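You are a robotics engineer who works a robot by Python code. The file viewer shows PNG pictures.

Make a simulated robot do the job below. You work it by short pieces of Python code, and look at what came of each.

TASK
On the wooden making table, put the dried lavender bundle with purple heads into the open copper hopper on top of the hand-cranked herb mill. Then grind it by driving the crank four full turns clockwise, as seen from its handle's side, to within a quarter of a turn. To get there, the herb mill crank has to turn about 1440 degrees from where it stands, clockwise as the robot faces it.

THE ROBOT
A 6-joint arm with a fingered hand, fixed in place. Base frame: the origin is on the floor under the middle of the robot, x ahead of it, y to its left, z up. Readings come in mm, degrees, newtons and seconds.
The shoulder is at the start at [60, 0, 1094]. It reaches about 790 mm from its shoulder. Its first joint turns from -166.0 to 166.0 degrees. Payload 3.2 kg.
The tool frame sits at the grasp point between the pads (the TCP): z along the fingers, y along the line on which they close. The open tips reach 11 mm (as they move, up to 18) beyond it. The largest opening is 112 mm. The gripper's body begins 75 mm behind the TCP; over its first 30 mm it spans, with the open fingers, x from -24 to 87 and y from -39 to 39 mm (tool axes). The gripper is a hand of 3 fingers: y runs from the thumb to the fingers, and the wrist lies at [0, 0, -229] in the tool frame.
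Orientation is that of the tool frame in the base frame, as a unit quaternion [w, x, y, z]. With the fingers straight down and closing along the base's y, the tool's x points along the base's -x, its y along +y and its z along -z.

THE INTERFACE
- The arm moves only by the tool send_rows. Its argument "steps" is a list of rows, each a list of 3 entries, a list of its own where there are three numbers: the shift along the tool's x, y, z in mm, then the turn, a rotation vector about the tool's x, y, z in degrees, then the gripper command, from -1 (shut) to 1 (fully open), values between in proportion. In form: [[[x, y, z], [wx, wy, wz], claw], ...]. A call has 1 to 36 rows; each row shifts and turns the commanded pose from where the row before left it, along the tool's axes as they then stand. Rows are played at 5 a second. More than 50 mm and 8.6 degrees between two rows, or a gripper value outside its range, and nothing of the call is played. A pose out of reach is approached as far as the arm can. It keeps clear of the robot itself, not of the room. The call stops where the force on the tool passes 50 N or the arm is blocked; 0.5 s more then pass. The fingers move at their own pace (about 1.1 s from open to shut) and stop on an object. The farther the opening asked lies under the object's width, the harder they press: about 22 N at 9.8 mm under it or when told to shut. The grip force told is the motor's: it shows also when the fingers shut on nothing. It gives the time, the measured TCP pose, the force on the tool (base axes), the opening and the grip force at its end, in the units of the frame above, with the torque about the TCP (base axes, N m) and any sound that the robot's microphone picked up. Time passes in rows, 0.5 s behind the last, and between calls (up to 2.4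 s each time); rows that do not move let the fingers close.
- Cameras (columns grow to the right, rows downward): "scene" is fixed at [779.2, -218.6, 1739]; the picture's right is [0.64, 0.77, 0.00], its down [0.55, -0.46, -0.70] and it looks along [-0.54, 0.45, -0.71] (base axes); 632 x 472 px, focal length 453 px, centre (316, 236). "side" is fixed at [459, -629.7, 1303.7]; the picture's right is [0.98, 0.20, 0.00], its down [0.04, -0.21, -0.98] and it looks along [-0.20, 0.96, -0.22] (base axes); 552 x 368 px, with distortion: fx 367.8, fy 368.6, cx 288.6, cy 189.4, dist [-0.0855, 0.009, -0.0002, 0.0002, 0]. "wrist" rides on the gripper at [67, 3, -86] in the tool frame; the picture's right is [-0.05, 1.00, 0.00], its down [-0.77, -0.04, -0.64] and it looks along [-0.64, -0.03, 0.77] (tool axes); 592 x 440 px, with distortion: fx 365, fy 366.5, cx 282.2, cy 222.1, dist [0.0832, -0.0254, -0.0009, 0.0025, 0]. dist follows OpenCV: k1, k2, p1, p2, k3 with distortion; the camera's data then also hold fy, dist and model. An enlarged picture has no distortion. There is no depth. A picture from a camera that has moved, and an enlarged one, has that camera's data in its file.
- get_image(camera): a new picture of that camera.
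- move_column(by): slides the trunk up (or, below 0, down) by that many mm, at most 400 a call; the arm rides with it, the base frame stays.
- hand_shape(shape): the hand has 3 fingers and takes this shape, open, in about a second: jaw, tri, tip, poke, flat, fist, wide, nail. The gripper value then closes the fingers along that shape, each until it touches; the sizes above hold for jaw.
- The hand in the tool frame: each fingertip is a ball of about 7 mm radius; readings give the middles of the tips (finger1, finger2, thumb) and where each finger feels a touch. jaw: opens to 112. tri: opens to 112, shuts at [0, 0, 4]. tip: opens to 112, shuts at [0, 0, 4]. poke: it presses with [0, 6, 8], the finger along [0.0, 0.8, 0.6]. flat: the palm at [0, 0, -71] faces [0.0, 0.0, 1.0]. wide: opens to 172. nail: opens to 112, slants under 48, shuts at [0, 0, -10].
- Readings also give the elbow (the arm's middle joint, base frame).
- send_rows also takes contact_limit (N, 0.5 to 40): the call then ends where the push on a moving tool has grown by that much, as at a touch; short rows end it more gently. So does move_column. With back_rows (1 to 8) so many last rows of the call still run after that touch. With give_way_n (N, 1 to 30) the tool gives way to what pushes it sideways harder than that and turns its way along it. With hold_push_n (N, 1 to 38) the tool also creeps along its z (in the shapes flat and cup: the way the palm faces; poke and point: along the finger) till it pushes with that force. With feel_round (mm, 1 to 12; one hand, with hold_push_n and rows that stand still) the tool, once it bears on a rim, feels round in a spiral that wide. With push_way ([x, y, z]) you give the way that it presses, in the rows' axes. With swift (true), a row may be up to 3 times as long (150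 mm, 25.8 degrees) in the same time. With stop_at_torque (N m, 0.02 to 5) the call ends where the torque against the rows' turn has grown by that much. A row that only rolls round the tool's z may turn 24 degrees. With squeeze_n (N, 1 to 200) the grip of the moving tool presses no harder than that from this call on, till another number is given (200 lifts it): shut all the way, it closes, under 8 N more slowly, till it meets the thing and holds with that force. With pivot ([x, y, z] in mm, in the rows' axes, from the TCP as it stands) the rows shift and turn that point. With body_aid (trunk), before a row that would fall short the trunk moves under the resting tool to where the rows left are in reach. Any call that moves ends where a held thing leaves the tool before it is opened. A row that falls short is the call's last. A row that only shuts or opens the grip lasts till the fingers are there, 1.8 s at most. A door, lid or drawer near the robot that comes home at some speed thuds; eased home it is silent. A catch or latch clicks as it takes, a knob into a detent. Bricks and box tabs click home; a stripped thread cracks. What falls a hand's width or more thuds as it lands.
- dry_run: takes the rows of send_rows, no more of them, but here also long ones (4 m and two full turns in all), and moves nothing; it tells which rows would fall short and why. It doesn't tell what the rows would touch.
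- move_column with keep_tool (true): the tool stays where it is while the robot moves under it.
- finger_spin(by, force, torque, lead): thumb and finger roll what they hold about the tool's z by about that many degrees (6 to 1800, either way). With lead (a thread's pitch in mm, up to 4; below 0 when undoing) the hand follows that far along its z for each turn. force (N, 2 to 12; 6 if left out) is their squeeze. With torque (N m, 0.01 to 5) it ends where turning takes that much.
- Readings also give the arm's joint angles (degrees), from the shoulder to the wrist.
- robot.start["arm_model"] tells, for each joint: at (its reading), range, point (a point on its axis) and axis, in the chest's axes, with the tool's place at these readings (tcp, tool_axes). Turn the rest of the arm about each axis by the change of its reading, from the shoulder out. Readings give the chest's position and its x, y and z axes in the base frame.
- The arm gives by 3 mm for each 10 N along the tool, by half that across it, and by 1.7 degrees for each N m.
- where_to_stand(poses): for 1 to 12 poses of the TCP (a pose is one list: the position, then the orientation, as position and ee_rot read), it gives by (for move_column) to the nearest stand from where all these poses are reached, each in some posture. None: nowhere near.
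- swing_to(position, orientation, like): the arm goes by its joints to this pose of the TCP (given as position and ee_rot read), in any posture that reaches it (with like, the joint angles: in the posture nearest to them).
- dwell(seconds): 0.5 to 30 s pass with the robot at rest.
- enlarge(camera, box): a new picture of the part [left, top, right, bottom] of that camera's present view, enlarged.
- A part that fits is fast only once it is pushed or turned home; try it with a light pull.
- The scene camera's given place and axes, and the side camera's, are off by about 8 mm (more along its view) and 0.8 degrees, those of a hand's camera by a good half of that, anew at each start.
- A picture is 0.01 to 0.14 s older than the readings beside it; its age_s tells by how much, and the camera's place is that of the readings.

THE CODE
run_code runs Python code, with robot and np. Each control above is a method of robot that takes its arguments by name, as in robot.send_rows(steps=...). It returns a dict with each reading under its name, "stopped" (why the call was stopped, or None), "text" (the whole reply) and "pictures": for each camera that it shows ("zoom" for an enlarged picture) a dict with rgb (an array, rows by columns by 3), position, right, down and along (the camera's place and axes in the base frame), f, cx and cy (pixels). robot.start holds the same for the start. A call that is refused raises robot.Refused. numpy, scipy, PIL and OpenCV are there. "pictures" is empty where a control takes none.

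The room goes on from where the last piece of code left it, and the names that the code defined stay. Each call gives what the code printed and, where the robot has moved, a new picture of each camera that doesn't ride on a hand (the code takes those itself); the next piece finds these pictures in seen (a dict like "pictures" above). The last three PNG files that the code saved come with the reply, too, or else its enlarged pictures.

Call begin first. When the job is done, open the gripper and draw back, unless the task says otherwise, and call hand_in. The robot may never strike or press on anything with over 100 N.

Request:
begin()

```text
The code runs in /workdir/runs/start0.
time_s: 0.0
position: [92.7, 263.3, 1308.8]
ee_rot: [0.0, 0.001, 1.0, 0.001]
ft_force: [-1.2, -0.9, -0.1]
moment: [-0.02, 0.01, 0.03]
width: 112.1
grip_force: 0.1
shape: jaw
fingertips: [[9.2, 62.4, 4.8], [-10.0, 61.8, 5.4], [0.7, -62.7, 4.0]]
joint angles: [-82.7, 2.9, 0.0, 59.8, -71.4, 160.9, -78.8]
elbow: [68.3, 49.9, 1388.9]
trunk travel left (down, up): [-577.0, 13.0]
chest position: [1.1, -0.1, 1094.6]
chest axes: [[1.0, 0.0002, 0.0001], [-0.0002, 1.0, -0.0001], [-0.0001, 0.0001, 1.0]]
at 0 s; pictures: scene, side
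```

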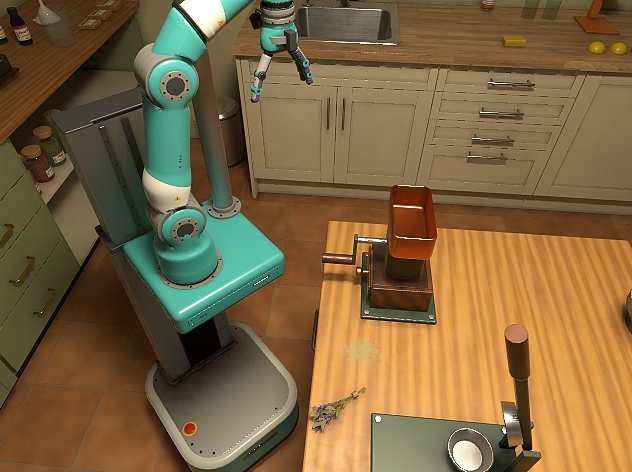

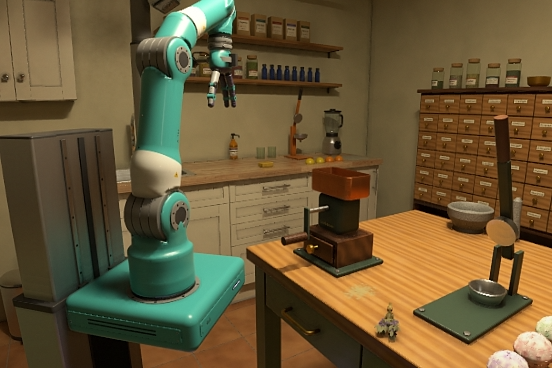

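```python
import json
print({k:v for k,v in robot.start.items() if k not in('pictures',)})
from PIL import Image
def save(p,name): Image.fromarray(p['rgb']).save(name)
for c,p in robot.start['pictures'].items(): print(c,{k:v for k,v in p.items() if k!='rgb'})
z=robot.enlarge(camera='scene',box=[300,170,470,340]); zs1=z['pictures']['zoom']; save(zs1,'a.png')
z=robot.enlarge(camera='scene',box=[290,360,400,450]); zs2=z['pictures']['zoom']; save(zs2,'b.png')
z=robot.enlarge(camera='side',box=[260,150,410,290]); zs3=z['pictures']['zoom']; save(zs3,'c.png')
print(z['text'])
print({k:v for k,v in zs3.items() if k!='rgb'})
```

```text
{'stopped': None, 'text': 'time_s: 0.0\nposition: [92.7, 263.3, 1308.8]\nee_rot: [0.0, 0.001, 1.0, 0.001]\nft_force: [-1.2, -0.9, -0.1]\nmoment: [-0.02, 0.01, 0.03]\nwidth: 112.1\ngrip_force: 0.1\nshape: jaw\nfingertips: [[9.2, 62.4, 4.8], [-10.0, 61.8, 5.4], [0.7, -62.7, 4.0]]\njoint angles: [-82.7, 2.9, 0.0, 59.8, -71.4, 160.9, -78.8]\nelbow: [68.3, 49.9, 1388.9]\ntrunk travel left (down, up): [-577.0, 13.0]\nchest position: [1.1, -0.1, 1094.6]\nchest axes: [[1.0, 0.0002, 0.0001], [-0.0002, 1.0, -0.0001], [-0.0001, 0.0001, 1.0]]', 'time_s': 0.0, 'position': [92.7, 263.3, 1308.8], 'ee_rot': [0.0, 0.001, 1.0, 0.001], 'ft_force': [-1.2, -0.9, -0.1], 'moment': [-0.02, 0.01, 0.03], 'width': 112.1, 'grip_force': 0.1, 'shape': 'jaw', 'fingertips': [[9.2, 62.4, 4.8], [-10.0, 61.8, 5.4], [0.7, -62.7, 4.0]], 'joint angles': [-82.7, 2.9, 0.0, 59.8, -71.4, 160.9, -78.8], 'elbow': [68.3, 49.9, 1388.9], 'trunk travel left (down, up)': [-577.0, 13.0], 'chest position': [1.1, -0.1, 1094.6], 'chest axes': [[1.0, 0.0002, 0.0001], [-0.0002, 1.0, -0.0001], [-0.0001, 0.0001, 1.0]], 'arm_model': {'at': [-82.66, 2.86, 0.0, 59.77, -71.44, 160.95, -78.79], 'range': [[-164.0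, 164.0], [-84.0, 118.0], [0.0, 0.0], [2.0, 147.0], [-164.0, 164.0], [-164.0, 164.0], [-172.0, 172.0]], 'point': [[60.1, -0.1, -152.2], [60.1, -0.1, 0.1], [60.6, 4.3, 88.7], [66.3, 48.1, 293.8], [73.8, 106.2, 362.3], [93.9, 262.7, 444.0], [93.9, 262.8, 374.0]], 'axis': [[-0.0001, 0.0001, -1.0], [-0.9918, 0.1277, 0.0001], [0.0, 0.0, 0.0], [-0.9918, 0.1277, 0.0001], [0.1134, 0.8808, 0.4598], [-0.1684, 0.8501, -0.499], [-0.0001, 0.0014, -1.0]], 'slides': [False, False, False, False, False, False, False], 'tcp': [93.9, 263.0, 215.3], 'tool_axes': [[-1.0, 0.0, 0.0001], [0.0, 1.0, 0.0014], [-0.0001, 0.0014, -1.0]]}}
scene {'position': array([ 779.2, -218.6, 1739. ]), 'right': array([0.6436, 0.7653, 0.    ]), 'down': array([ 0.5458, -0.459 , -0.701 ]), 'along': array([-0.5365,  0.4512, -0.7132]), 'f': 453.2, 'cx': 316.0, 'cy': 236.0, 'age_s': 0.088}
wrist {'position': array([  27.1,  265.9, 1396.2]), 'right': array([0.0472, 0.9989, 0.002 ]), 'down': array([ 0.7718, -0.0377,  0.6348]), 'along': array([ 0.6341, -0.0284, -0.7727]), 'f': 365.0, 'cx': 282.2, 'cy': 222.1, 'fy': 366.5, 'dist': array([ 0.0832, -0.0254, -0.0009,  0.0025,  0.    ]), 'model': 'radial', 'age_s': 0.049}
side {'position': array([ 459. , -629.7, 1303.7]), 'right': array([0.9792, 0.2027, 0.    ]), 'down': array([ 0.0441, -0.2129, -0.9761]), 'along': array([-0.1978,  0.9558, -0.2174]), 'f': 367.8, 'cx': 288.6, 'cy': 189.4, 'fy': 368.6, 'dist': array([-0.0855,  0.009 , -0.0002,  0.0002,  0.    ]), 'model': 'radial', 'age_s': 0.095}
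2.63 times; it has an f, cx and cy of its own
{'position': array([ 459. , -629.7, 1303.7]), 'right': array([0.9792, 0.2027, 0.    ]), 'down': array([ 0.0441, -0.2129, -0.9761]), 'along': array([-0.1978,  0.9558, -0.2174]), 'f': 966.0, 'cx': 151.7, 'cy': 104.1, 'age_s': 0.095}
at 0 s; pictures: a.png, b.png, c.png
```

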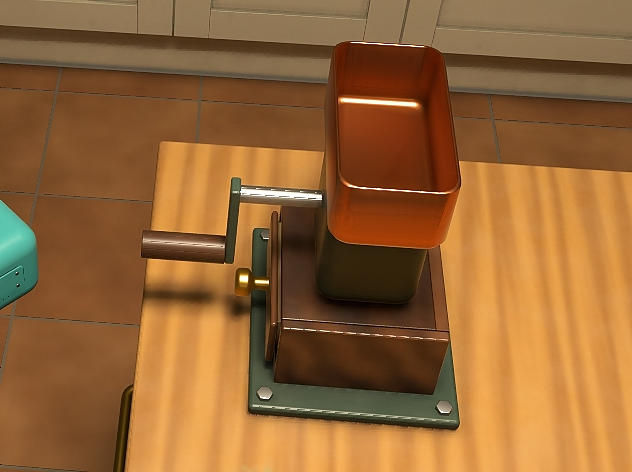

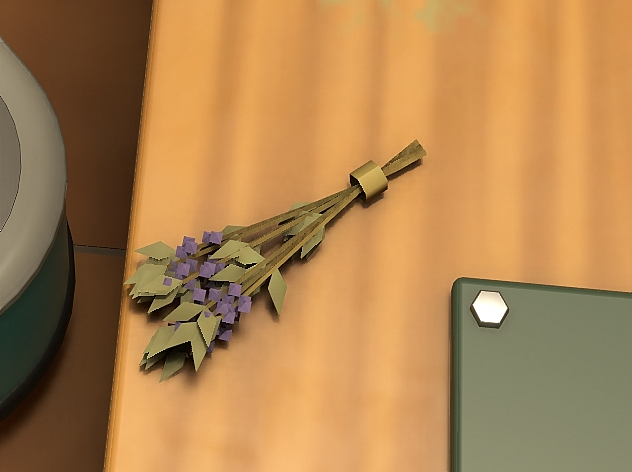

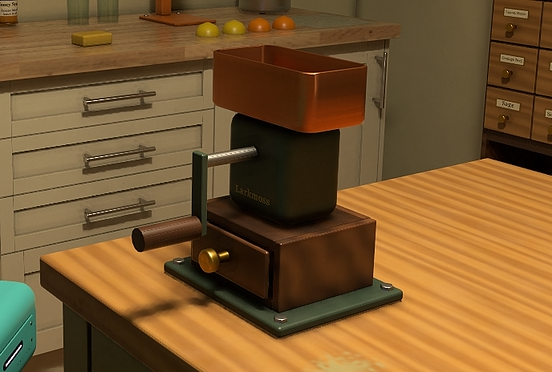

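```python
import cv2
from scipy.spatial.transform import Rotation as R
def ray(p,u,v):
    if 'dist' in p and p['dist'] is not None:
        K=np.array([[p['f'],0,p['cx']],[0,p.get('fy',p['f']),p['cy']],[0,0,1]])
        x,y=cv2.undistortPoints(np.array([[[u,v]]],float),K,np.array(p['dist'],float))[0,0]
    else:
        x=(u-p['cx'])/p['f']; y=(v-p['cy'])/p.get('fy',p['f'])
    d=x*np.array(p['right'])+y*np.array(p['down'])+np.array(p['along'])
    return np.array(p['position'],float), d/np.linalg.norm(d)
def tri(*obs):
    A=np.zeros((3,3));b=np.zeros(3);rs=[]
    for p,u,v in obs:
        o,d=ray(p,u,v);M=np.eye(3)-np.outer(d,d);A+=M;b+=M@o;rs.append((o,M))
    X=np.linalg.solve(A,b)
    return X.round(1),[round(float(np.linalg.norm(M@(X-o))),1) for o,M in rs]
def onz(p,u,v,z):
    o,d=ray(p,u,v);return (o+d*(z-o[2])/d[2]).round(1)
def proj(p,X):
    q=np.array(X,float)-np.array(p['position']);c=np.array([q@p['right'],q@p['down'],q@p['along']])
    if 'dist' in p and p['dist'] is not None:
        K=np.array([[p['f'],0,p['cx']],[0,p.get('fy',p['f']),p['cy']],[0,0,1]])
        return cv2.projectPoints(c[None],np.zeros(3),np.zeros(3),K,np.array(p['dist'],float))[0][0,0]
    return np.array([p['cx']+p['f']*c[0]/c[2],p['cy']+p['f']*c[1]/c[2]])
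for n,a,b in [('handle end',(143,244),(138,240)),('handle root',(228,249),(201,227)),('shaft/arm',(240,193),(205,160)),('shaft body',(322,200),(253,153)),('knob',(240,282),(208,261)),('bolt FL',(265,394),(281,317)),('bolt FR',(444,407),(385,285)),('table corner',(160,142),(40,257))]:
    print(n,tri((zs1,*a),(zs3,*b)))
z=robot.enlarge(camera='side',box=[340,280,440,360]); zs4=z['pictures']['zoom']; save(zs4,'a.png')
z=robot.enlarge(camera='side',box=[270,190,360,270]); zs5=z['pictures']['zoom']; save(zs5,'b.png')
w=robot.get_image(camera='wrist')['pictures']['wrist']; save(w,'c.png')
```

```text
handle end (array([266.4, 232.9, 972.6]), [0.7, 0.7])
handle root (array([318.8, 279.8, 974.6]), [3.0, 3.0])
shaft/arm (array([ 322.8,  282.3, 1043. ]), [1.6, 1.6])
shaft body (array([ 366.1,  327.8, 1039.9]), [1.0, 1.0])
knob (array([326.1, 289.1, 934.5]), [1.7, 1.7])
bolt FL (array([404.3, 244.8, 900.5]), [1.7, 1.7])
bolt FR (array([504.8, 344.9, 900.5]), [1.8, 1.8])
table corner (array([115.1, 385.9, 883.6]), [0.3, 0.3])
at 0 s; pictures: a.png, b.png, c.png
```

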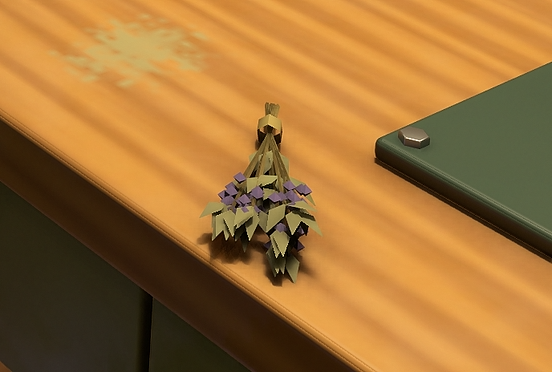

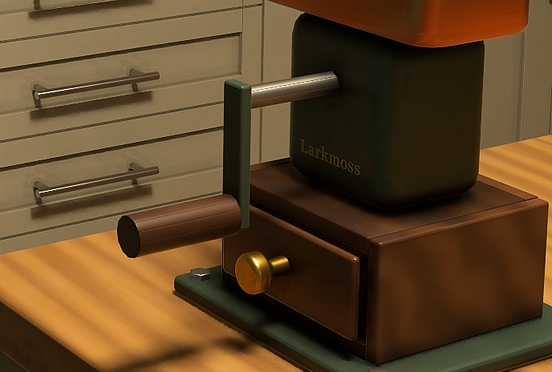

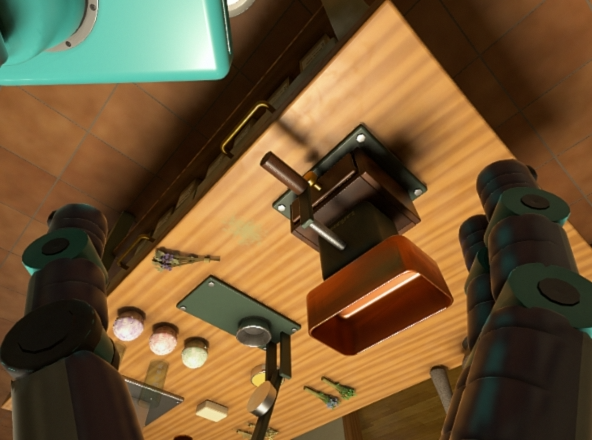

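```python
z=robot.enlarge(camera='wrist',box=[280,350,380,425]); zw1=z['pictures']['zoom']; save(zw1,'a.png')
z=robot.enlarge(camera='wrist',box=[135,220,235,295]); zw2=z['pictures']['zoom']; save(zw2,'b.png')
z=robot.enlarge(camera='wrist',box=[200,380,300,440]); zw3=z['pictures']['zoom']; save(zw3,'c.png')
print(tri((zs2,369,180),(zs4,270,127)),tri((zs2,421,148),(zs4,272,105)),tri((zs2,489,306),(zs4,414,133)))
```

```text
(array([525.8,  95.2, 893. ]), [3.0, 3.0]) (array([528.5, 119.6, 891.1]), [2.8, 2.8]) (array([589.6,  92.8, 899.4]), [3.7, 3.7])
at 0 s; pictures: a.png, b.png, c.png
```

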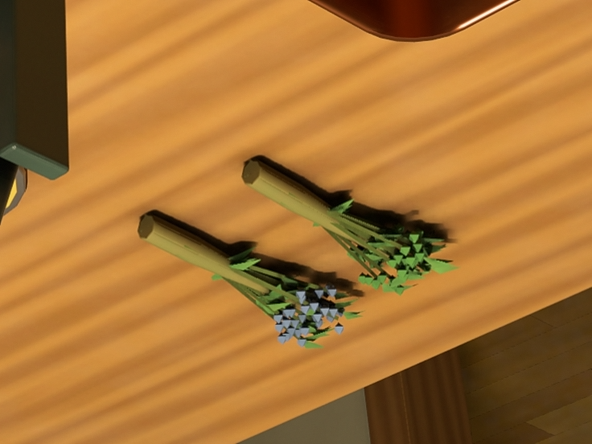

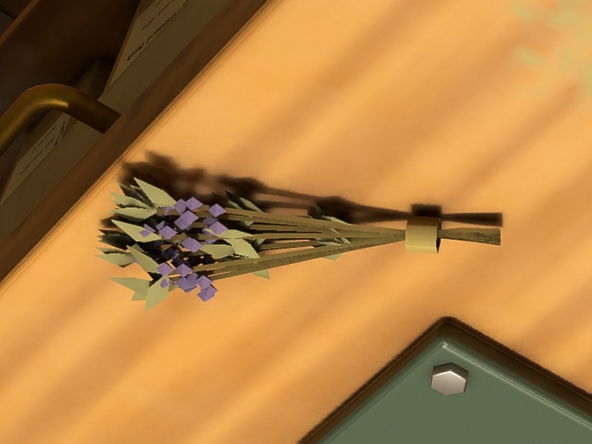

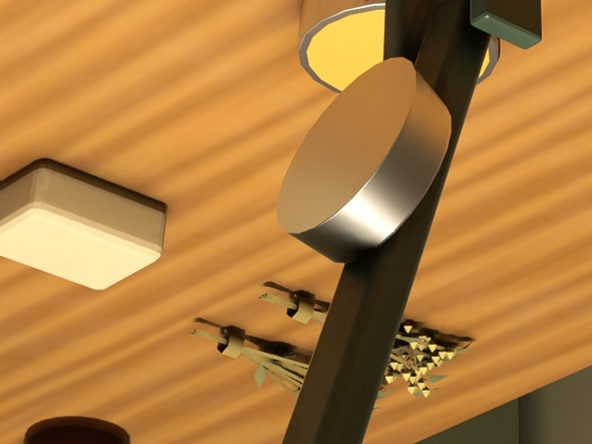

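```python
print('band',tri((zs2,369,180),(zs4,270,127),(zw2,423,236)))
print('end',tri((zs2,421,148),(zs4,272,105),(zw2,500,237)))
print('bolt',tri((zs2,489,306),(zs4,414,133),(zw2,449,381)))
print('head',tri((zs2,150,330),(zw2,115,250)))
for n,a,b in [('c1',(338,45),(215,51)),('c2',(342,186),(307,73)),('c3',(458,188),(365,65)),('c4',(438,49),(270,46))]:
    print(n,tri((zs1,*a),(zs3,*b)))
z=robot.enlarge(camera='wrist',box=[245,115,465,365]); zw4=z['pictures']['zoom']; save(zw4,'a.png')
z=robot.enlarge(camera='scene',box=[370,175,450,275]); zs6=z['pictures']['zoom']; save(zs6,'b.png')
z=robot.enlarge(camera='side',box=[300,155,384,215]); zs7=z['pictures']['zoom']; save(zs7,'c.png')
```

```text
band (array([526.2,  96.1, 892.9]), [3.2, 2.9, 1.2])
end (array([529. , 120.5, 891.2]), [3.1, 2.8, 1.6])
bolt (array([590.1,  94.2, 899. ]), [4.0, 3.6, 1.6])
head (array([517.5,  -1.8, 902.9]), [2.4, 2.4])
c1 (array([ 318.3,  379.8, 1135.7]), [0.9, 0.9])
c2 (array([ 421. ,  273.6, 1135. ]), [0.1, 0.1])
c3 (array([ 473.7,  331. , 1135.1]), [1.3, 1.3])
c4 (array([ 371.1,  433.4, 1135.2]), [2.2, 2.2])
at 0 s; pictures: a.png, b.png, c.png
```

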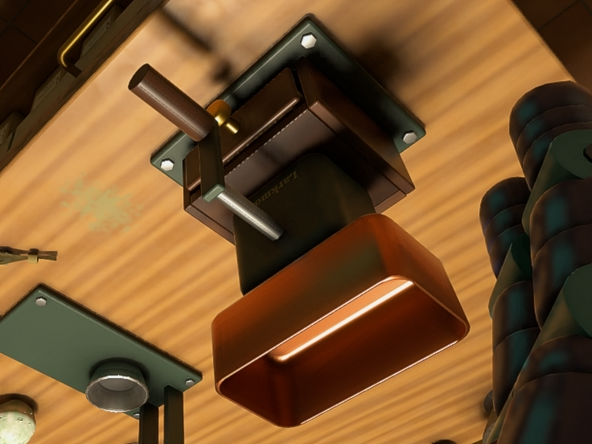

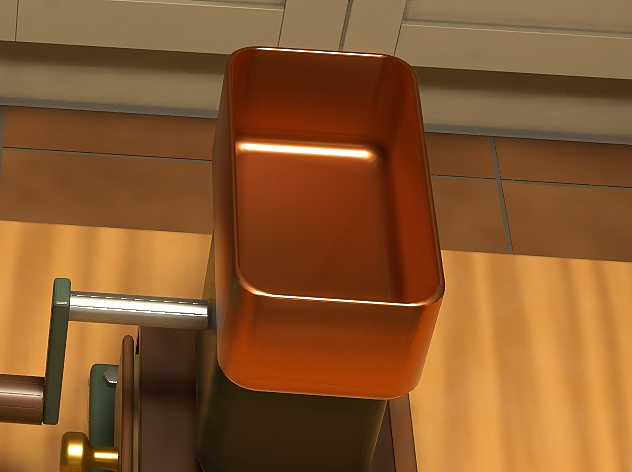

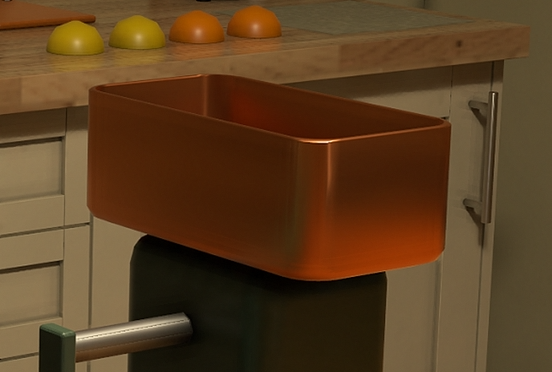

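```python
S=dict(robot.start); G=[1.0]
def Rq(q): return R.from_quat([q[1],q[2],q[3],q[0]])
def qR(r):
    q=r.as_quat(); return [float(q[3]),float(q[0]),float(q[1]),float(q[2])]
def frame(z,x):
    z=np.array(z,float);z/=np.linalg.norm(z);x=np.array(x,float);x=x-z*(x@z);x/=np.linalg.norm(x)
    return R.from_matrix(np.c_[x,np.cross(z,x),z])
def cur(): return np.array(S['position'],float),Rq(S['ee_rot'])
def rows_through(poses,g=None,start=None):
    p,r=start if start else cur(); out=[]
    for P,Q in poses:
        d=r.inv().apply(np.array(P,float)-p); w=np.degrees((r.inv()*Q).as_rotvec())
        out.append([[float(v) for v in d],[float(v) for v in w],float(G[0] if g is None else g)]); p=np.array(P,float); r=Q
    return out
def line(P,Q=None,step=25,astep=6,start=None):
    p,r=start if start else cur(); P=np.array(P,float); Q=r if Q is None else Q
    w=(r.inv()*Q).as_rotvec(); n=int(max(1,np.ceil(np.linalg.norm(P-p)/step),np.ceil(np.degrees(np.linalg.norm(w))/astep)))
    return [(p+(P-p)*k/n, r*R.from_rotvec(w*k/n)) for k in range(1,n+1)]
def upd(o,show=True):
    for k,v in o.items():
        if k!='pictures': S[k]=v
    if show: print(o['text'])
    return o
def brief(o): print('t',o['time_s'],'pos',o['position'],'F',o['ft_force'],'M',o['moment'],'w',o['width'],'g',o['grip_force'],'J',o['joint angles'],'stop',o['stopped'])
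def go(P,Q=None,step=25,astep=6,g=None,show=False,**kw):
    if g is not None: G[0]=g
    rows=rows_through(line(P,Q,step,astep))
    for i in range(0,len(rows),36):
        o=upd(robot.send_rows(steps=rows[i:i+36],**kw),show)
        if not show: brief(o)
        if o['stopped']: break
    return o
def pic(c,name=None):
    p=robot.get_image(camera=c)['pictures'][c]
    if name: save(p,name)
    return p
def zoom(c,box,name=None):
    p=robot.enlarge(camera=c,box=[int(v) for v in box])['pictures']['zoom']
    if name: save(p,name)
    return p
sc=robot.start['pictures']['scene']; sd=robot.start['pictures']['side']
print('lever top',tri((sc,516,333),(sd,501,117)))
for xdir in ([-.06,-1,0],[.06,1,0]):
    Q=frame([0,0,-1],xdir)
    Qh=frame([0,0,-1],np.array([.7,-.715,0])*(1 if xdir[1]<0 else -1))
    poses=[([330,200,1290],frame([0,0,-1],np.array(xdir)+[-1,0,0])),([522,65,1200],Q),([522,65,1020],Q),([522,65,892],Q),([522,65,1200],Q),([396,354,1200],Qh),([396,354,1100],Qh)]
    o=robot.dry_run(steps=rows_through(poses)); print(o['text'])
```

```text
lever top (array([ 713. ,  136.4, 1292.1]), [4.3, 4.3])
would fall short: row 2, 3, 4, 5, 6, 7 (row 2: joint 6 at its end (1 is at the shoulder); short by 208.0 mm and 36.0 degrees; another posture of the arm reaches the last pose; with body_aid the robot looks for a place from which the rows are in reach)
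fingertips at the last pose, as now bent (base frame): [[360.0, 304.0, 1095.0], [346.0, 318.0, 1095.0], [442.0, 398.0, 1096.0]]
would fall short: row 2, 5, 6, 7 (row 2: joint 5 at its end (1 is at the shoulder); short by 42.0 mm and 8.0 degrees; another posture of the arm reaches the last pose; with body_aid the robot looks for a place from which the rows are in reach)
fingertips at the last pose, as now bent (base frame): [[434.0, 405.0, 1095.0], [448.0, 390.0, 1095.0], [352.0, 310.0, 1096.0]]
at 0 s; pictures: scene, side
```

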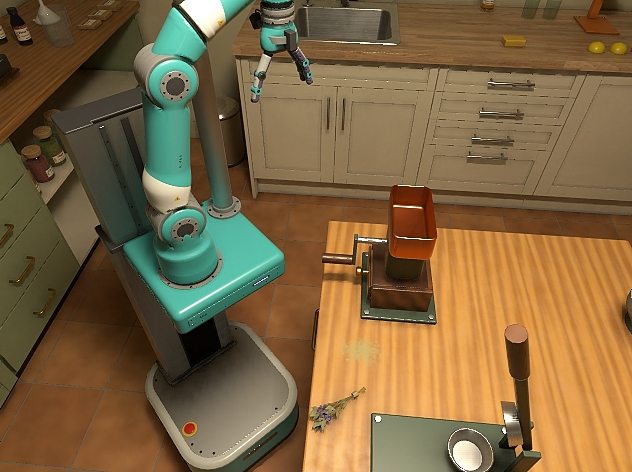

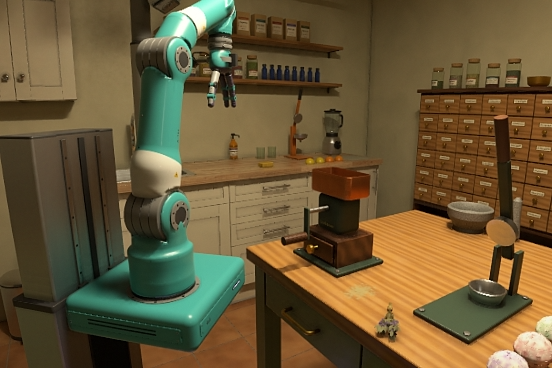

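```python
from scipy.optimize import least_squares
AM=robot.start['arm_model']; IDX=[0,1,3,4,5,6]
at=np.array(AM['at'])[IDX]; PT=np.array(AM['point'])[IDX]; AX=np.array(AM['axis'])[IDX]; AX=AX/np.linalg.norm(AX,axis=1)[:,None]
RNG=np.array(AM['range'])[IDX]; T0=np.array(AM['tcp']); R0=R.from_matrix(np.array(AM['tool_axes']).T).as_matrix()
def rot(a,t):
    K=np.array([[0,-a[2],a[1]],[a[2],0,-a[0]],[-a[1],a[0],0]]); return np.eye(3)+np.sin(t)*K+(1-np.cos(t))*K@K
def fk(q,ch=None,pts=False):
    ch=np.array(S['chest position']) if ch is None else np.array([1.1,-0.1,ch])
    M=np.eye(3);t=np.zeros(3);ps=[]
    for i in range(6):
        ps.append(M@PT[i]+t+ch)
        Ri=rot(AX[i],np.radians(q[i]-at[i])); t=t+M@(PT[i]-Ri@PT[i]); M=M@Ri
    p=M@T0+t+ch
    return (p,M@R0,ps) if pts else (p,M@R0)
def ik(P,Q,q0,ch=None):
    Qm=Q.as_matrix()
    def f(q):
        p,M=fk(q,ch); return np.r_[p-P,200*R.from_matrix(Qm.T@M).as_rotvec()]
    s=least_squares(f,np.clip(q0,RNG[:,0]+.01,RNG[:,1]-.01),bounds=(RNG[:,0],RNG[:,1]),max_nfev=60)
    return s.x,np.linalg.norm(s.fun)
rng=np.random.default_rng(0)
def allik(P,Q,ch=None,n=25):
    out=[]
    for _ in range(n):
        q,e=ik(np.array(P,float),Q,rng.uniform(RNG[:,0],RNG[:,1]),ch)
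        if e<.5 and all(np.abs(q-o).max()>2 for o in out): out.append(q)
    return out
np.set_printoptions(suppress=True,precision=1,linewidth=160)
def J(): return np.array(S['joint angles'])[IDX]
print(fk(J()))
for xdir in ([-.06,-1,0],[.06,1,0]):
    Q=frame([0,0,-1],xdir)
    for P in ([522,65,892],[522,65,1050]):
        print('lav',xdir,P,*allik(P,Q),sep='\n   ')
for s in (1,-1):
    Qh=frame([0,0,-1],np.array([.7,-.715,0])*s)
    for P in ([396,354,1100],[396,354,1200]):
        print('hop',s,P,*allik(P,Qh),sep='\n   ')
```

```text
(array([  94.9,  263.1, 1309.6]), array([[-1., -0., -0.],
       [-0.,  1.,  0.],
       [ 0.,  0., -1.]]))
lav
   [-0.06, -1, 0]
   [522, 65, 892]
lav
   [-0.06, -1, 0]
   [522, 65, 1050]
   [ -8.   36.7  67.8 -26.5  89.9 164.9]
   [  -8.    36.7   67.8 -153.4  -89.9   38. ]
lav
   [0.06, 1, 0]
   [522, 65, 892]
   [ -8.   48.7  81.7 -15.5  57.9  -4. ]
lav
   [0.06, 1, 0]
   [522, 65, 1050]
   [ -8.   36.7  67.8 -26.5  89.9 -15.1]
   [  -8.    36.7   67.8 -153.4  -90.  -142. ]
hop
   1
   [396, 354, 1100]
   [ -46.6   43.2   45.  -143.5 -112.    38.8]
   [-46.6  43.2  45.  -36.5 111.9 145.7]
hop
   1
   [396, 354, 1200]
hop
   -1
   [396, 354, 1100]
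   [-46.6  43.2  45.  -36.5 112.  -34.3]
   [ -46.6   43.3   45.  -143.4 -112.  -141.2]
hop
   -1
   [396, 354, 1200]
at 0 s; pictures: none, as the robot has not moved
```

```python
def jpath(qs,step=30,astep=6.5):
    out=[]
    for a,b in zip(qs[:-1],qs[1:]):
        a=np.array(a,float);b=np.array(b,float)
        n=2
        while True:
            ps=[fk(a+(b-a)*k/n) for k in range(n+1)]
            ok=all(np.linalg.norm(ps[k+1][0]-ps[k][0])<step and np.degrees(R.from_matrix(ps[k][1].T@ps[k+1][1]).magnitude())<astep for k in range(n))
            if ok: break
            n+=1
        out+=[(p,R.from_matrix(M)) for p,M in ps[1:]]
    return out
Ql=frame([0,0,-1],[.06,1,0])
q0=J(); q1=q0.copy(); q1[0]=-15; q1[5]=-70
q2,e=ik(np.array([520,115,1020.]),Ql,[-8,36.7,67.8,-26.5,89.9,-15.1]); print(q2,e)
path=jpath([q0,q1,q2]); print(len(path)); 
for p,r in path: print(p,r.as_matrix()[:,2].round(2))
rows=rows_through(path); print(robot.dry_run(steps=rows[:36])['text'])
```

```text
[-14.1  39.6  69.1 -24.4  84.5  -6.9] 1.3425995154686956e-12
25
[ 120.6  258.5 1309.6] [-0.  0. -1.]
[ 145.7  251.4 1309.6] [-0.  0. -1.]
[ 170.1  241.9 1309.6] [-0.  0. -1.]
[ 193.3  230.  1309.6] [-0.  0. -1.]
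[ 215.3  215.9 1309.6] [ 0.  0. -1.]
[ 235.8  199.7 1309.6] [ 0.  0. -1.]
[ 254.6  181.6 1309.6] [ 0.  0. -1.]
[ 271.6  161.7 1309.6] [ 0.  0. -1.]
[ 286.5  140.2 1309.6] [ 0.  0. -1.]
[ 299.2  117.4 1309.6] [ 0.  0. -1.]
[ 309.6   93.4 1309.6] [ 0.  0. -1.]
[ 317.6   68.6 1309.6] [ 0.  0. -1.]
[ 335.2   66.6 1293.3] [-0. -0. -1.]
[ 353.1   65.7 1276. ] [-0.  -0.1 -1. ]
[ 371.2   65.7 1257.7] [-0.1 -0.1 -1. ]
[ 389.2   66.8 1238.1] [-0.1 -0.1 -1. ]
[ 407.    68.9 1217.4] [-0.1 -0.1 -1. ]
[ 424.3   72.1 1195.6] [-0.1 -0.1 -1. ]
[ 440.9   76.3 1172.6] [-0.1 -0.1 -1. ]
[ 456.7   81.3 1148.8] [-0.1 -0.1 -1. ]
[ 471.6   87.1 1124.1] [-0.  -0.1 -1. ]
[ 485.4   93.6 1098.7] [-0.  -0.1 -1. ]
[ 498.1  100.5 1072.8] [-0.  -0.1 -1. ]
[ 509.6  107.7 1046.5] [-0. -0. -1.]
[ 520.  115. 1020.] [ 0.  0. -1.]
every row is in reach
fingertips at the last pose, as now bent (base frame): [[584.0, 122.0, 1015.0], [583.0, 102.0, 1015.0], [458.0, 119.0, 1017.0]]
at 0 s; pictures: scene, side
```

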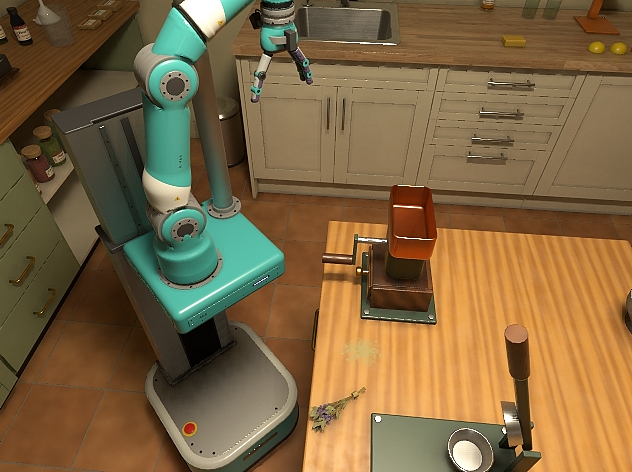

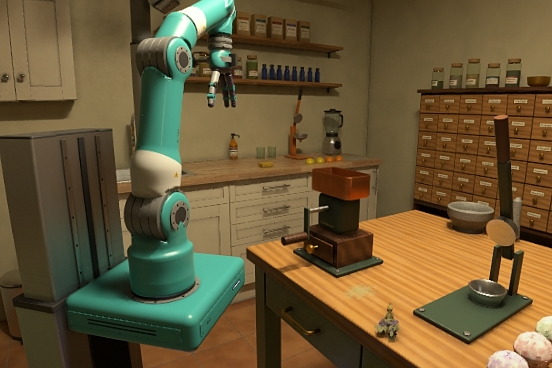

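```python
o=upd(robot.send_rows(steps=rows))
w1=pic('wrist','a.png')
```

```text
time_s: 5.5
position: [522.4, 115.3, 1020.3]
ee_rot: [0.0, 0.728, 0.685, -0.002]
ft_force: [-0.7, 0.3, -0.3]
moment: [0.0, -0.01, 0.01]
width: 112.1
grip_force: 0.2
shape: jaw
fingertips: [[9.2, 62.4, 4.8], [-10.0, 61.8, 5.4], [0.5, -63.5, 3.7]]
joint angles: [-14.1, 40.4, 0.0, 67.6, -25.0, 85.9, -7.3]
elbow: [273.7, 54.4, 1297.8]
joints allow a turn about the tool's z of: [180.0, -160.0]
trunk travel left (down, up): [-577.0, 13.0]
chest position: [1.0, -0.0, 1094.7]
chest axes: [[1.0, 0.0, 0.0002], [0.0, 1.0, -0.0002], [-0.0002, 0.0002, 1.0]]
at 6 s; pictures: scene, side, a.png
```

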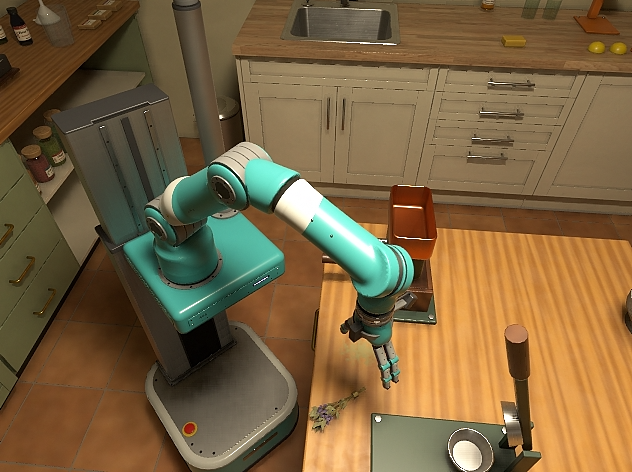

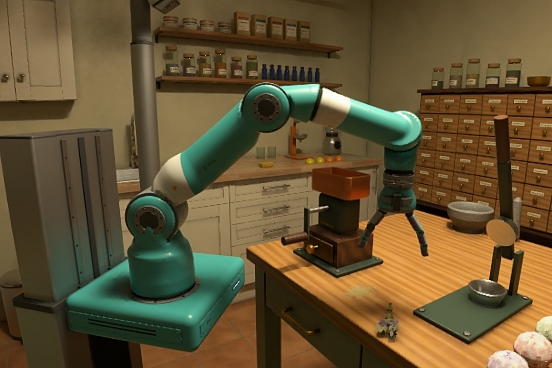

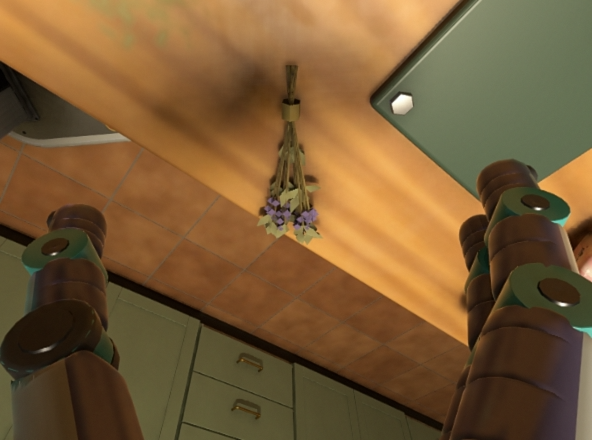

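```python
zw5=zoom('wrist',[170,50,430,250],'a.png')
print('band',tri((w1,291,110),(zw2,423,236)),tri((w1,291,110),(zw2,423,236),(zs2,369,180),(zs4,270,127)))
print('end',tri((w1,292,66),(zw2,500,237)),tri((w1,292,66),(zw2,500,237),(zs2,421,148),(zs4,272,105)))
print('bolt',tri((w1,402,103),(zw2,449,381)),tri((w1,402,103),(zs2,489,306),(zs4,414,133),(zw2,449,381)))
for n,uv in [('tip',(290,240)),('l',(258,222)),('r',(320,228)),('mid',(290,205))]: print(n,onz(w1,*uv,900))
```

```text
band (array([524. ,  96. , 897.3]), [2.2, 2.2]) (array([525.5,  94.8, 894.2]), [2.7, 2.5, 2.5, 3.5])
end (array([526.9, 120. , 895.9]), [2.6, 2.6]) (array([528.4, 119. , 892.5]), [3.0, 2.9, 2.4, 3.4])
bolt (array([585.5,  95.6, 905.2]), [1.7, 1.7]) (array([589.2,  93.2, 899.7]), [2.6, 3.1, 4.3, 2.7])
tip [514.1  -6.8 900. ]
l [492.4  13.4 900. ]
r [537.3   2.9 900. ]
mid [517.2  26.4 900. ]
at 6 s; pictures: a.png
```

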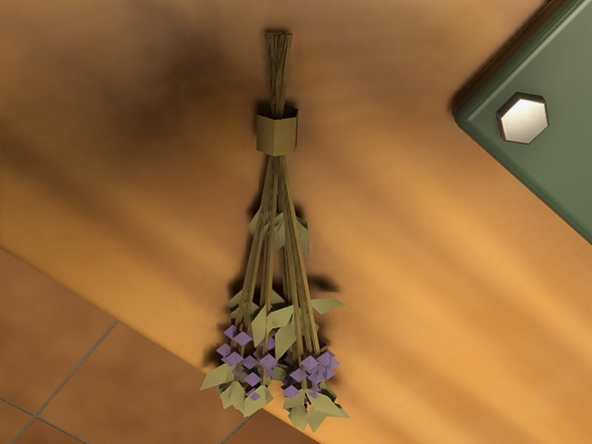

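```python
Ql=frame([0,0,-1],[.10,1,0])
o=go([521.5,66,945],Ql,step=15,g=-0.2,show=True)
w2=pic('wrist','a.png')
zoom('side',[340,250,460,350],'b.png');
```

```text
time_s: 7.3
position: [520.5, 67.5, 945.2]
ee_rot: [0.0, 0.74, 0.673, 0.0]
ft_force: [0.6, 0.1, 0.5]
moment: [0.03, -0.02, 0.02]
width: 42.8
grip_force: 0.1
shape: jaw
fingertips: [[9.9, 27.2, 3.8], [-9.6, 27.3, 4.1], [0.5, -29.1, 3.2]]
joint angles: [-8.3, 43.1, 0.0, 79.7, -18.3, 67.0, -4.6]
elbow: [280.1, 32.5, 1287.2]
joints allow a turn about the tool's z of: [170.0, -160.0]
trunk travel left (down, up): [-577.0, 13.0]
chest position: [1.1, -0.2, 1094.6]
chest axes: [[1.0, 0.0, 0.0001], [0.0, 1.0, 0.0], [-0.0001, 0.0, 1.0]]
at 7 s; pictures: scene, side, a.png, b.png
```

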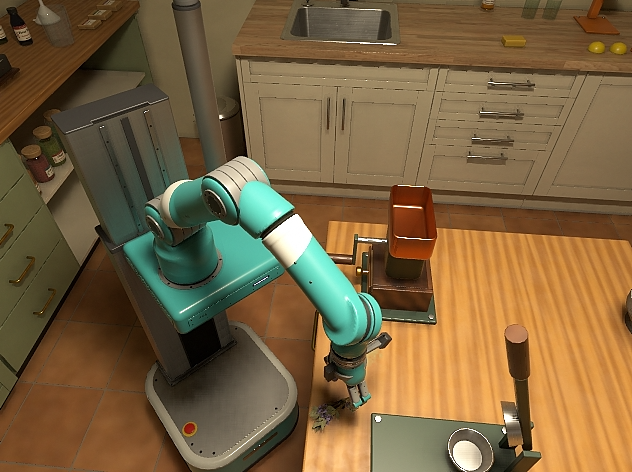

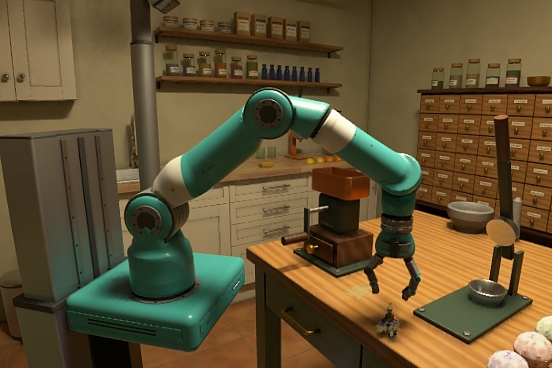

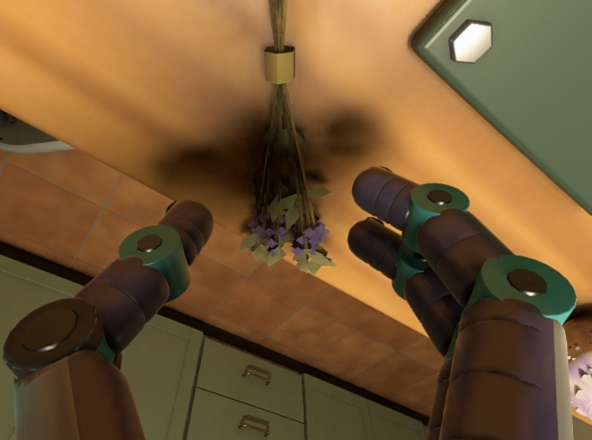

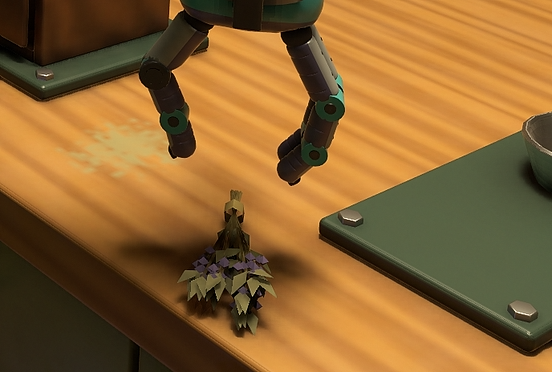

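```python
print('band',tri((w1,291,110),(w2,280,64)), 'bolt',tri((w1,402,103),(w2,471,41)))
print(onz(w2,280,64,894),onz(w2,287,150,896),onz(w2,288,240,900))
o=go([521.5,68,910],Ql,step=10,contact_limit=3)
w3=pic('wrist','a.png')
if not o['stopped']:
    o=go([521.5,68,890],Ql,step=1.5,contact_limit=2.5,show=True)
w4=pic('wrist','b.png')
zoom('side',[350,280,440,350],'c.png');
```

```text
band (array([524.6,  97.1, 905.4]), [0.2, 0.2]) bolt (array([586.4,  92.7, 901.4]), [0.7, 0.7])
[524.2  93.8 894. ] [522.4  61.1 896. ] [516.7  15.2 900. ]
t 9.2 pos [523.1, 67.2, 909.8] F [-0.3, -0.2, 0.6] M [0.02, -0.02, 0.04] w 44.5 g 0.0 J [-8.3, 46.9, 0.0, 80.8, -16.5, 61.0, -2.2] stop None
time_s: 12.8
position: [520.7, 67.9, 891.0]
ee_rot: [0.001, 0.742, 0.67, 0.001]
ft_force: [-1.2, 0.3, 0.9]
moment: [0.01, -0.02, 0.01]
width: 44.8
grip_force: 0.0
shape: jaw
fingertips: [[10.4, 29.2, 4.3], [-9.2, 29.6, 4.5], [-0.6, -30.5, 2.7]]
touch: [[9.8, 29.3, 11.7], [-9.8, 29.2, 13.0], -]
joint angles: [-8.3, 48.5, 0.0, 82.0, -15.4, 57.5, -1.1]
elbow: [301.3, 36.1, 1264.5]
joints allow a turn about the tool's z of: [170.0, -170.0]
trunk travel left (down, up): [-577.0, 13.0]
chest position: [1.1, -0.1, 1094.6]
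chest axes: [[1.0, 0.0, 0.0001], [0.0, 1.0, -0.0001], [-0.0001, 0.0001, 1.0]]
stopped in row 14: the force on the tool changed by as much as was asked; the commanded pose now lies on the row's line, as far along as the tool got
at 13 s; pictures: scene, side, a.png, b.png, c.png
```

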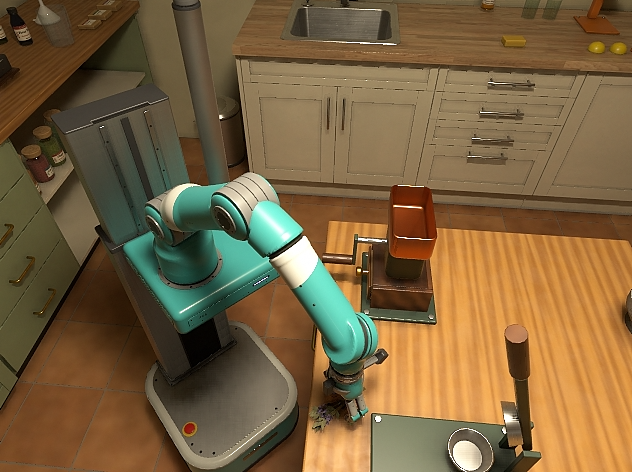

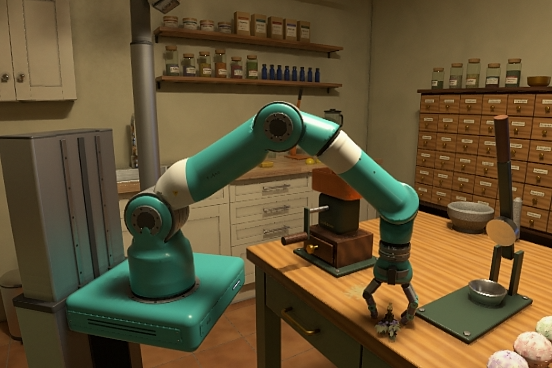

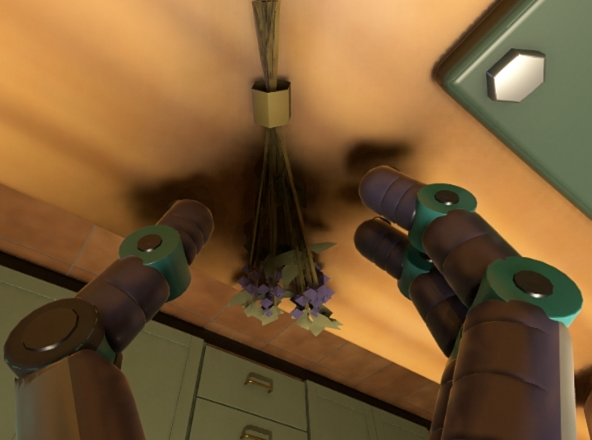

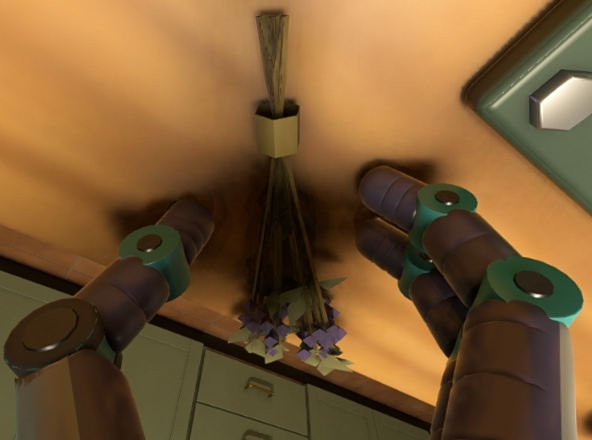

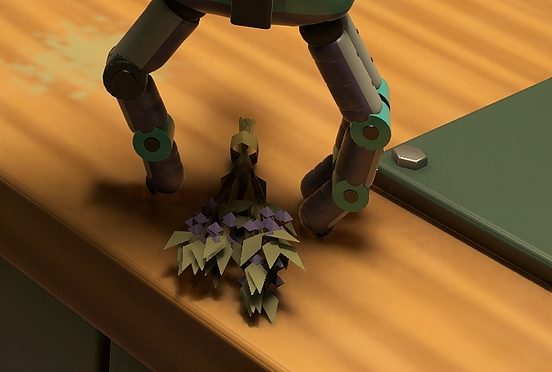

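```python
print('band',tri((w1,291,110),(w2,280,64),(w3,271,104),(w4,277,131)),'end',tri((w1,292,66),(w4,272,15)))
def rel(d,w=(0,0,0),g=None,n=1,show=True,**kw):
    if g is not None: G[0]=g
    return upd(robot.send_rows(steps=[[[float(v)/n for v in d],[float(v)/n for v in w],float(G[0])]]*n,**kw),show)
rel([0,0,-3],show=False); brief(S)
for g in (-0.4,-0.6): rel([0,0,0],g=g,show=False,squeeze_n=8); brief(S)
rel([0,0,0],g=-1,n=4,squeeze_n=8)
pic('wrist','a.png'); zoom('side',[350,280,440,350],'b.png');
```

```text
band (array([523.7,  94.3, 895.1]), [1.5, 0.6, 0.9, 1.1]) end (array([527.1, 122.7, 913.4]), [0.0, 0.0])
t 13.2 pos [522.0, 67.4, 893.7] F [0.3, -1.4, -0.3] M [-0.02, 0.0, -0.01] w 44.9 g 0.0 J [-8.3, 48.2, 0.0, 82.0, -15.6, 58.1, -1.2] stop None
t 14.3 pos [522.1, 67.4, 893.5] F [0.5, -0.3, -0.2] M [-0.03, 0.02, 0.0] w 33.1 g 0.1 J [-8.3, 48.2, 0.0, 81.9, -15.6, 58.1, -1.3] stop None
t 15.4 pos [522.1, 67.4, 893.5] F [-0.4, 0.3, 0.4] M [0.0, 0.0, -0.03] w 23.3 g 3.3 J [-8.3, 48.2, 0.0, 81.9, -15.6, 58.1, -1.3] stop None
time_s: 16.4
position: [522.1, 67.4, 893.5]
ee_rot: [0.001, 0.742, 0.67, 0.001]
ft_force: [-0.4, -0.3, -0.3]
mean force: [0.33, -0.14, 0.24]
moment: [0.01, -0.01, 0.0]
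width: 22.7
grip_force: 8.2
shape: jaw
fingertips: [[10.7, 16.4, 4.0], [-9.8, 17.8, 3.8], [-0.6, -17.7, 3.2]]
touch: [[8.4, 11.7, 4.0], [-9.6, 13.0, 4.5], [-0.4, -12.8, 2.4]]
joint angles: [-8.3, 48.2, 0.0, 81.9, -15.6, 58.1, -1.3]
elbow: [301.3, 38.4, 1265.2]
joints allow a turn about the tool's z of: [170.0, -170.0]
trunk travel left (down, up): [-577.0, 13.0]
chest position: [1.2, -0.1, 1094.6]
chest axes: [[1.0, 0.0, 0.0], [0.0, 1.0, -0.0001], [0.0, 0.0001, 1.0]]
at 16 s; pictures: scene, side, a.png, b.png
```

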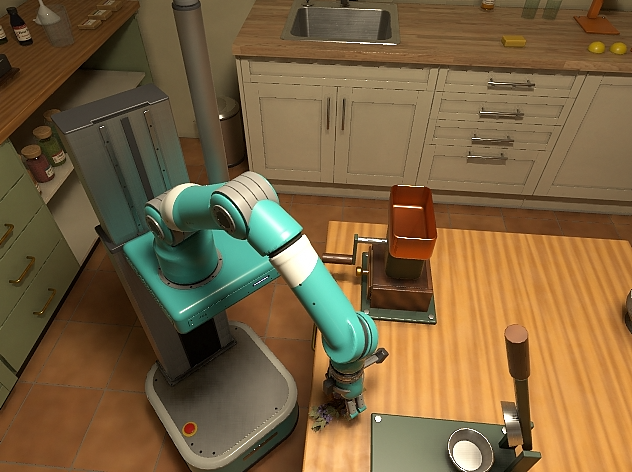

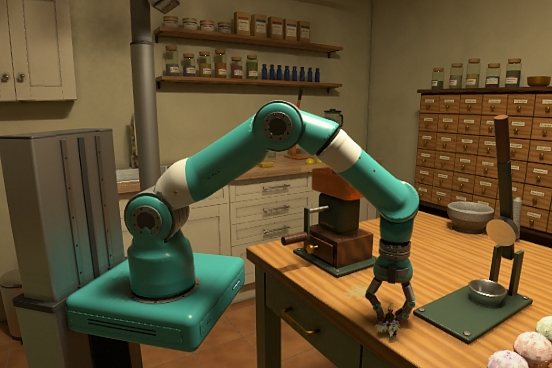

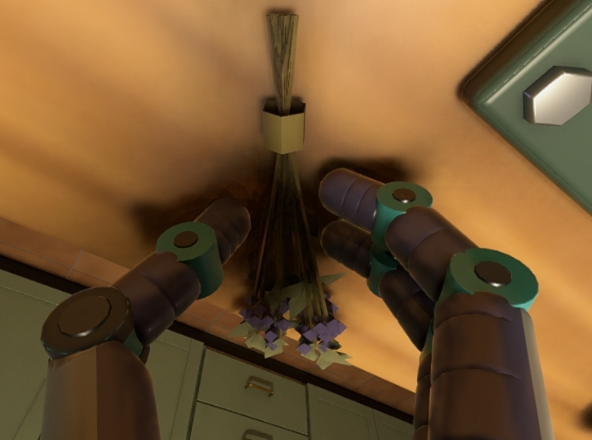

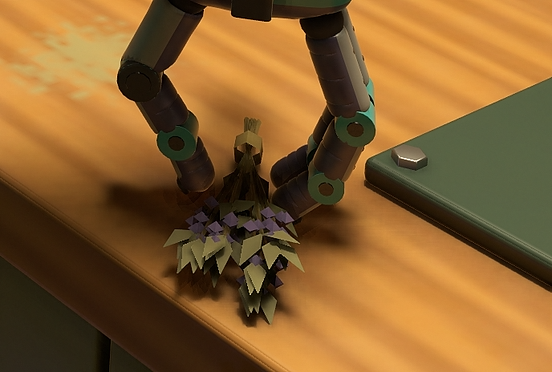

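```python
rel([0,0,-12],n=4,show=False); brief(S)
rel([0,0,-50],n=5)
pic('wrist','a.png'); zoom('side',[340,250,450,350],'b.png');
```

```text
t 17.5 pos [521.3, 67.9, 905.9] F [0.0, -0.3, -0.8] M [-0.02, -0.03, 0.01] w 22.5 g 8.1 J [-8.4, 47.0, 0.0, 81.4, -16.2, 60.1, -1.8] stop None
time_s: 18.9
position: [520.2, 66.2, 957.7]
ee_rot: [0.001, 0.743, 0.67, 0.001]
ft_force: [0.0, -0.3, 0.2]
moment: [0.0, 0.0, 0.01]
width: 22.5
grip_force: 8.0
shape: jaw
fingertips: [[10.7, 16.4, 4.0], [-9.8, 17.8, 3.8], [-0.6, -17.7, 3.2]]
touch: [[9.0, 12.1, 4.1], [-9.9, 13.1, 3.2], [-1.5, -13.6, 2.7]]
joint angles: [-8.3, 41.9, 0.0, 79.1, -19.0, 69.1, -4.8]
elbow: [279.5, 31.3, 1287.0]
joints allow a turn about the tool's z of: [170.0, -160.0]
trunk travel left (down, up): [-577.0, 13.0]
chest position: [1.0, -0.1, 1094.6]
chest axes: [[1.0, 0.0, 0.0002], [0.0, 1.0, -0.0001], [-0.0002, 0.0001, 1.0]]
at 19 s; pictures: scene, side, a.png, b.png
```

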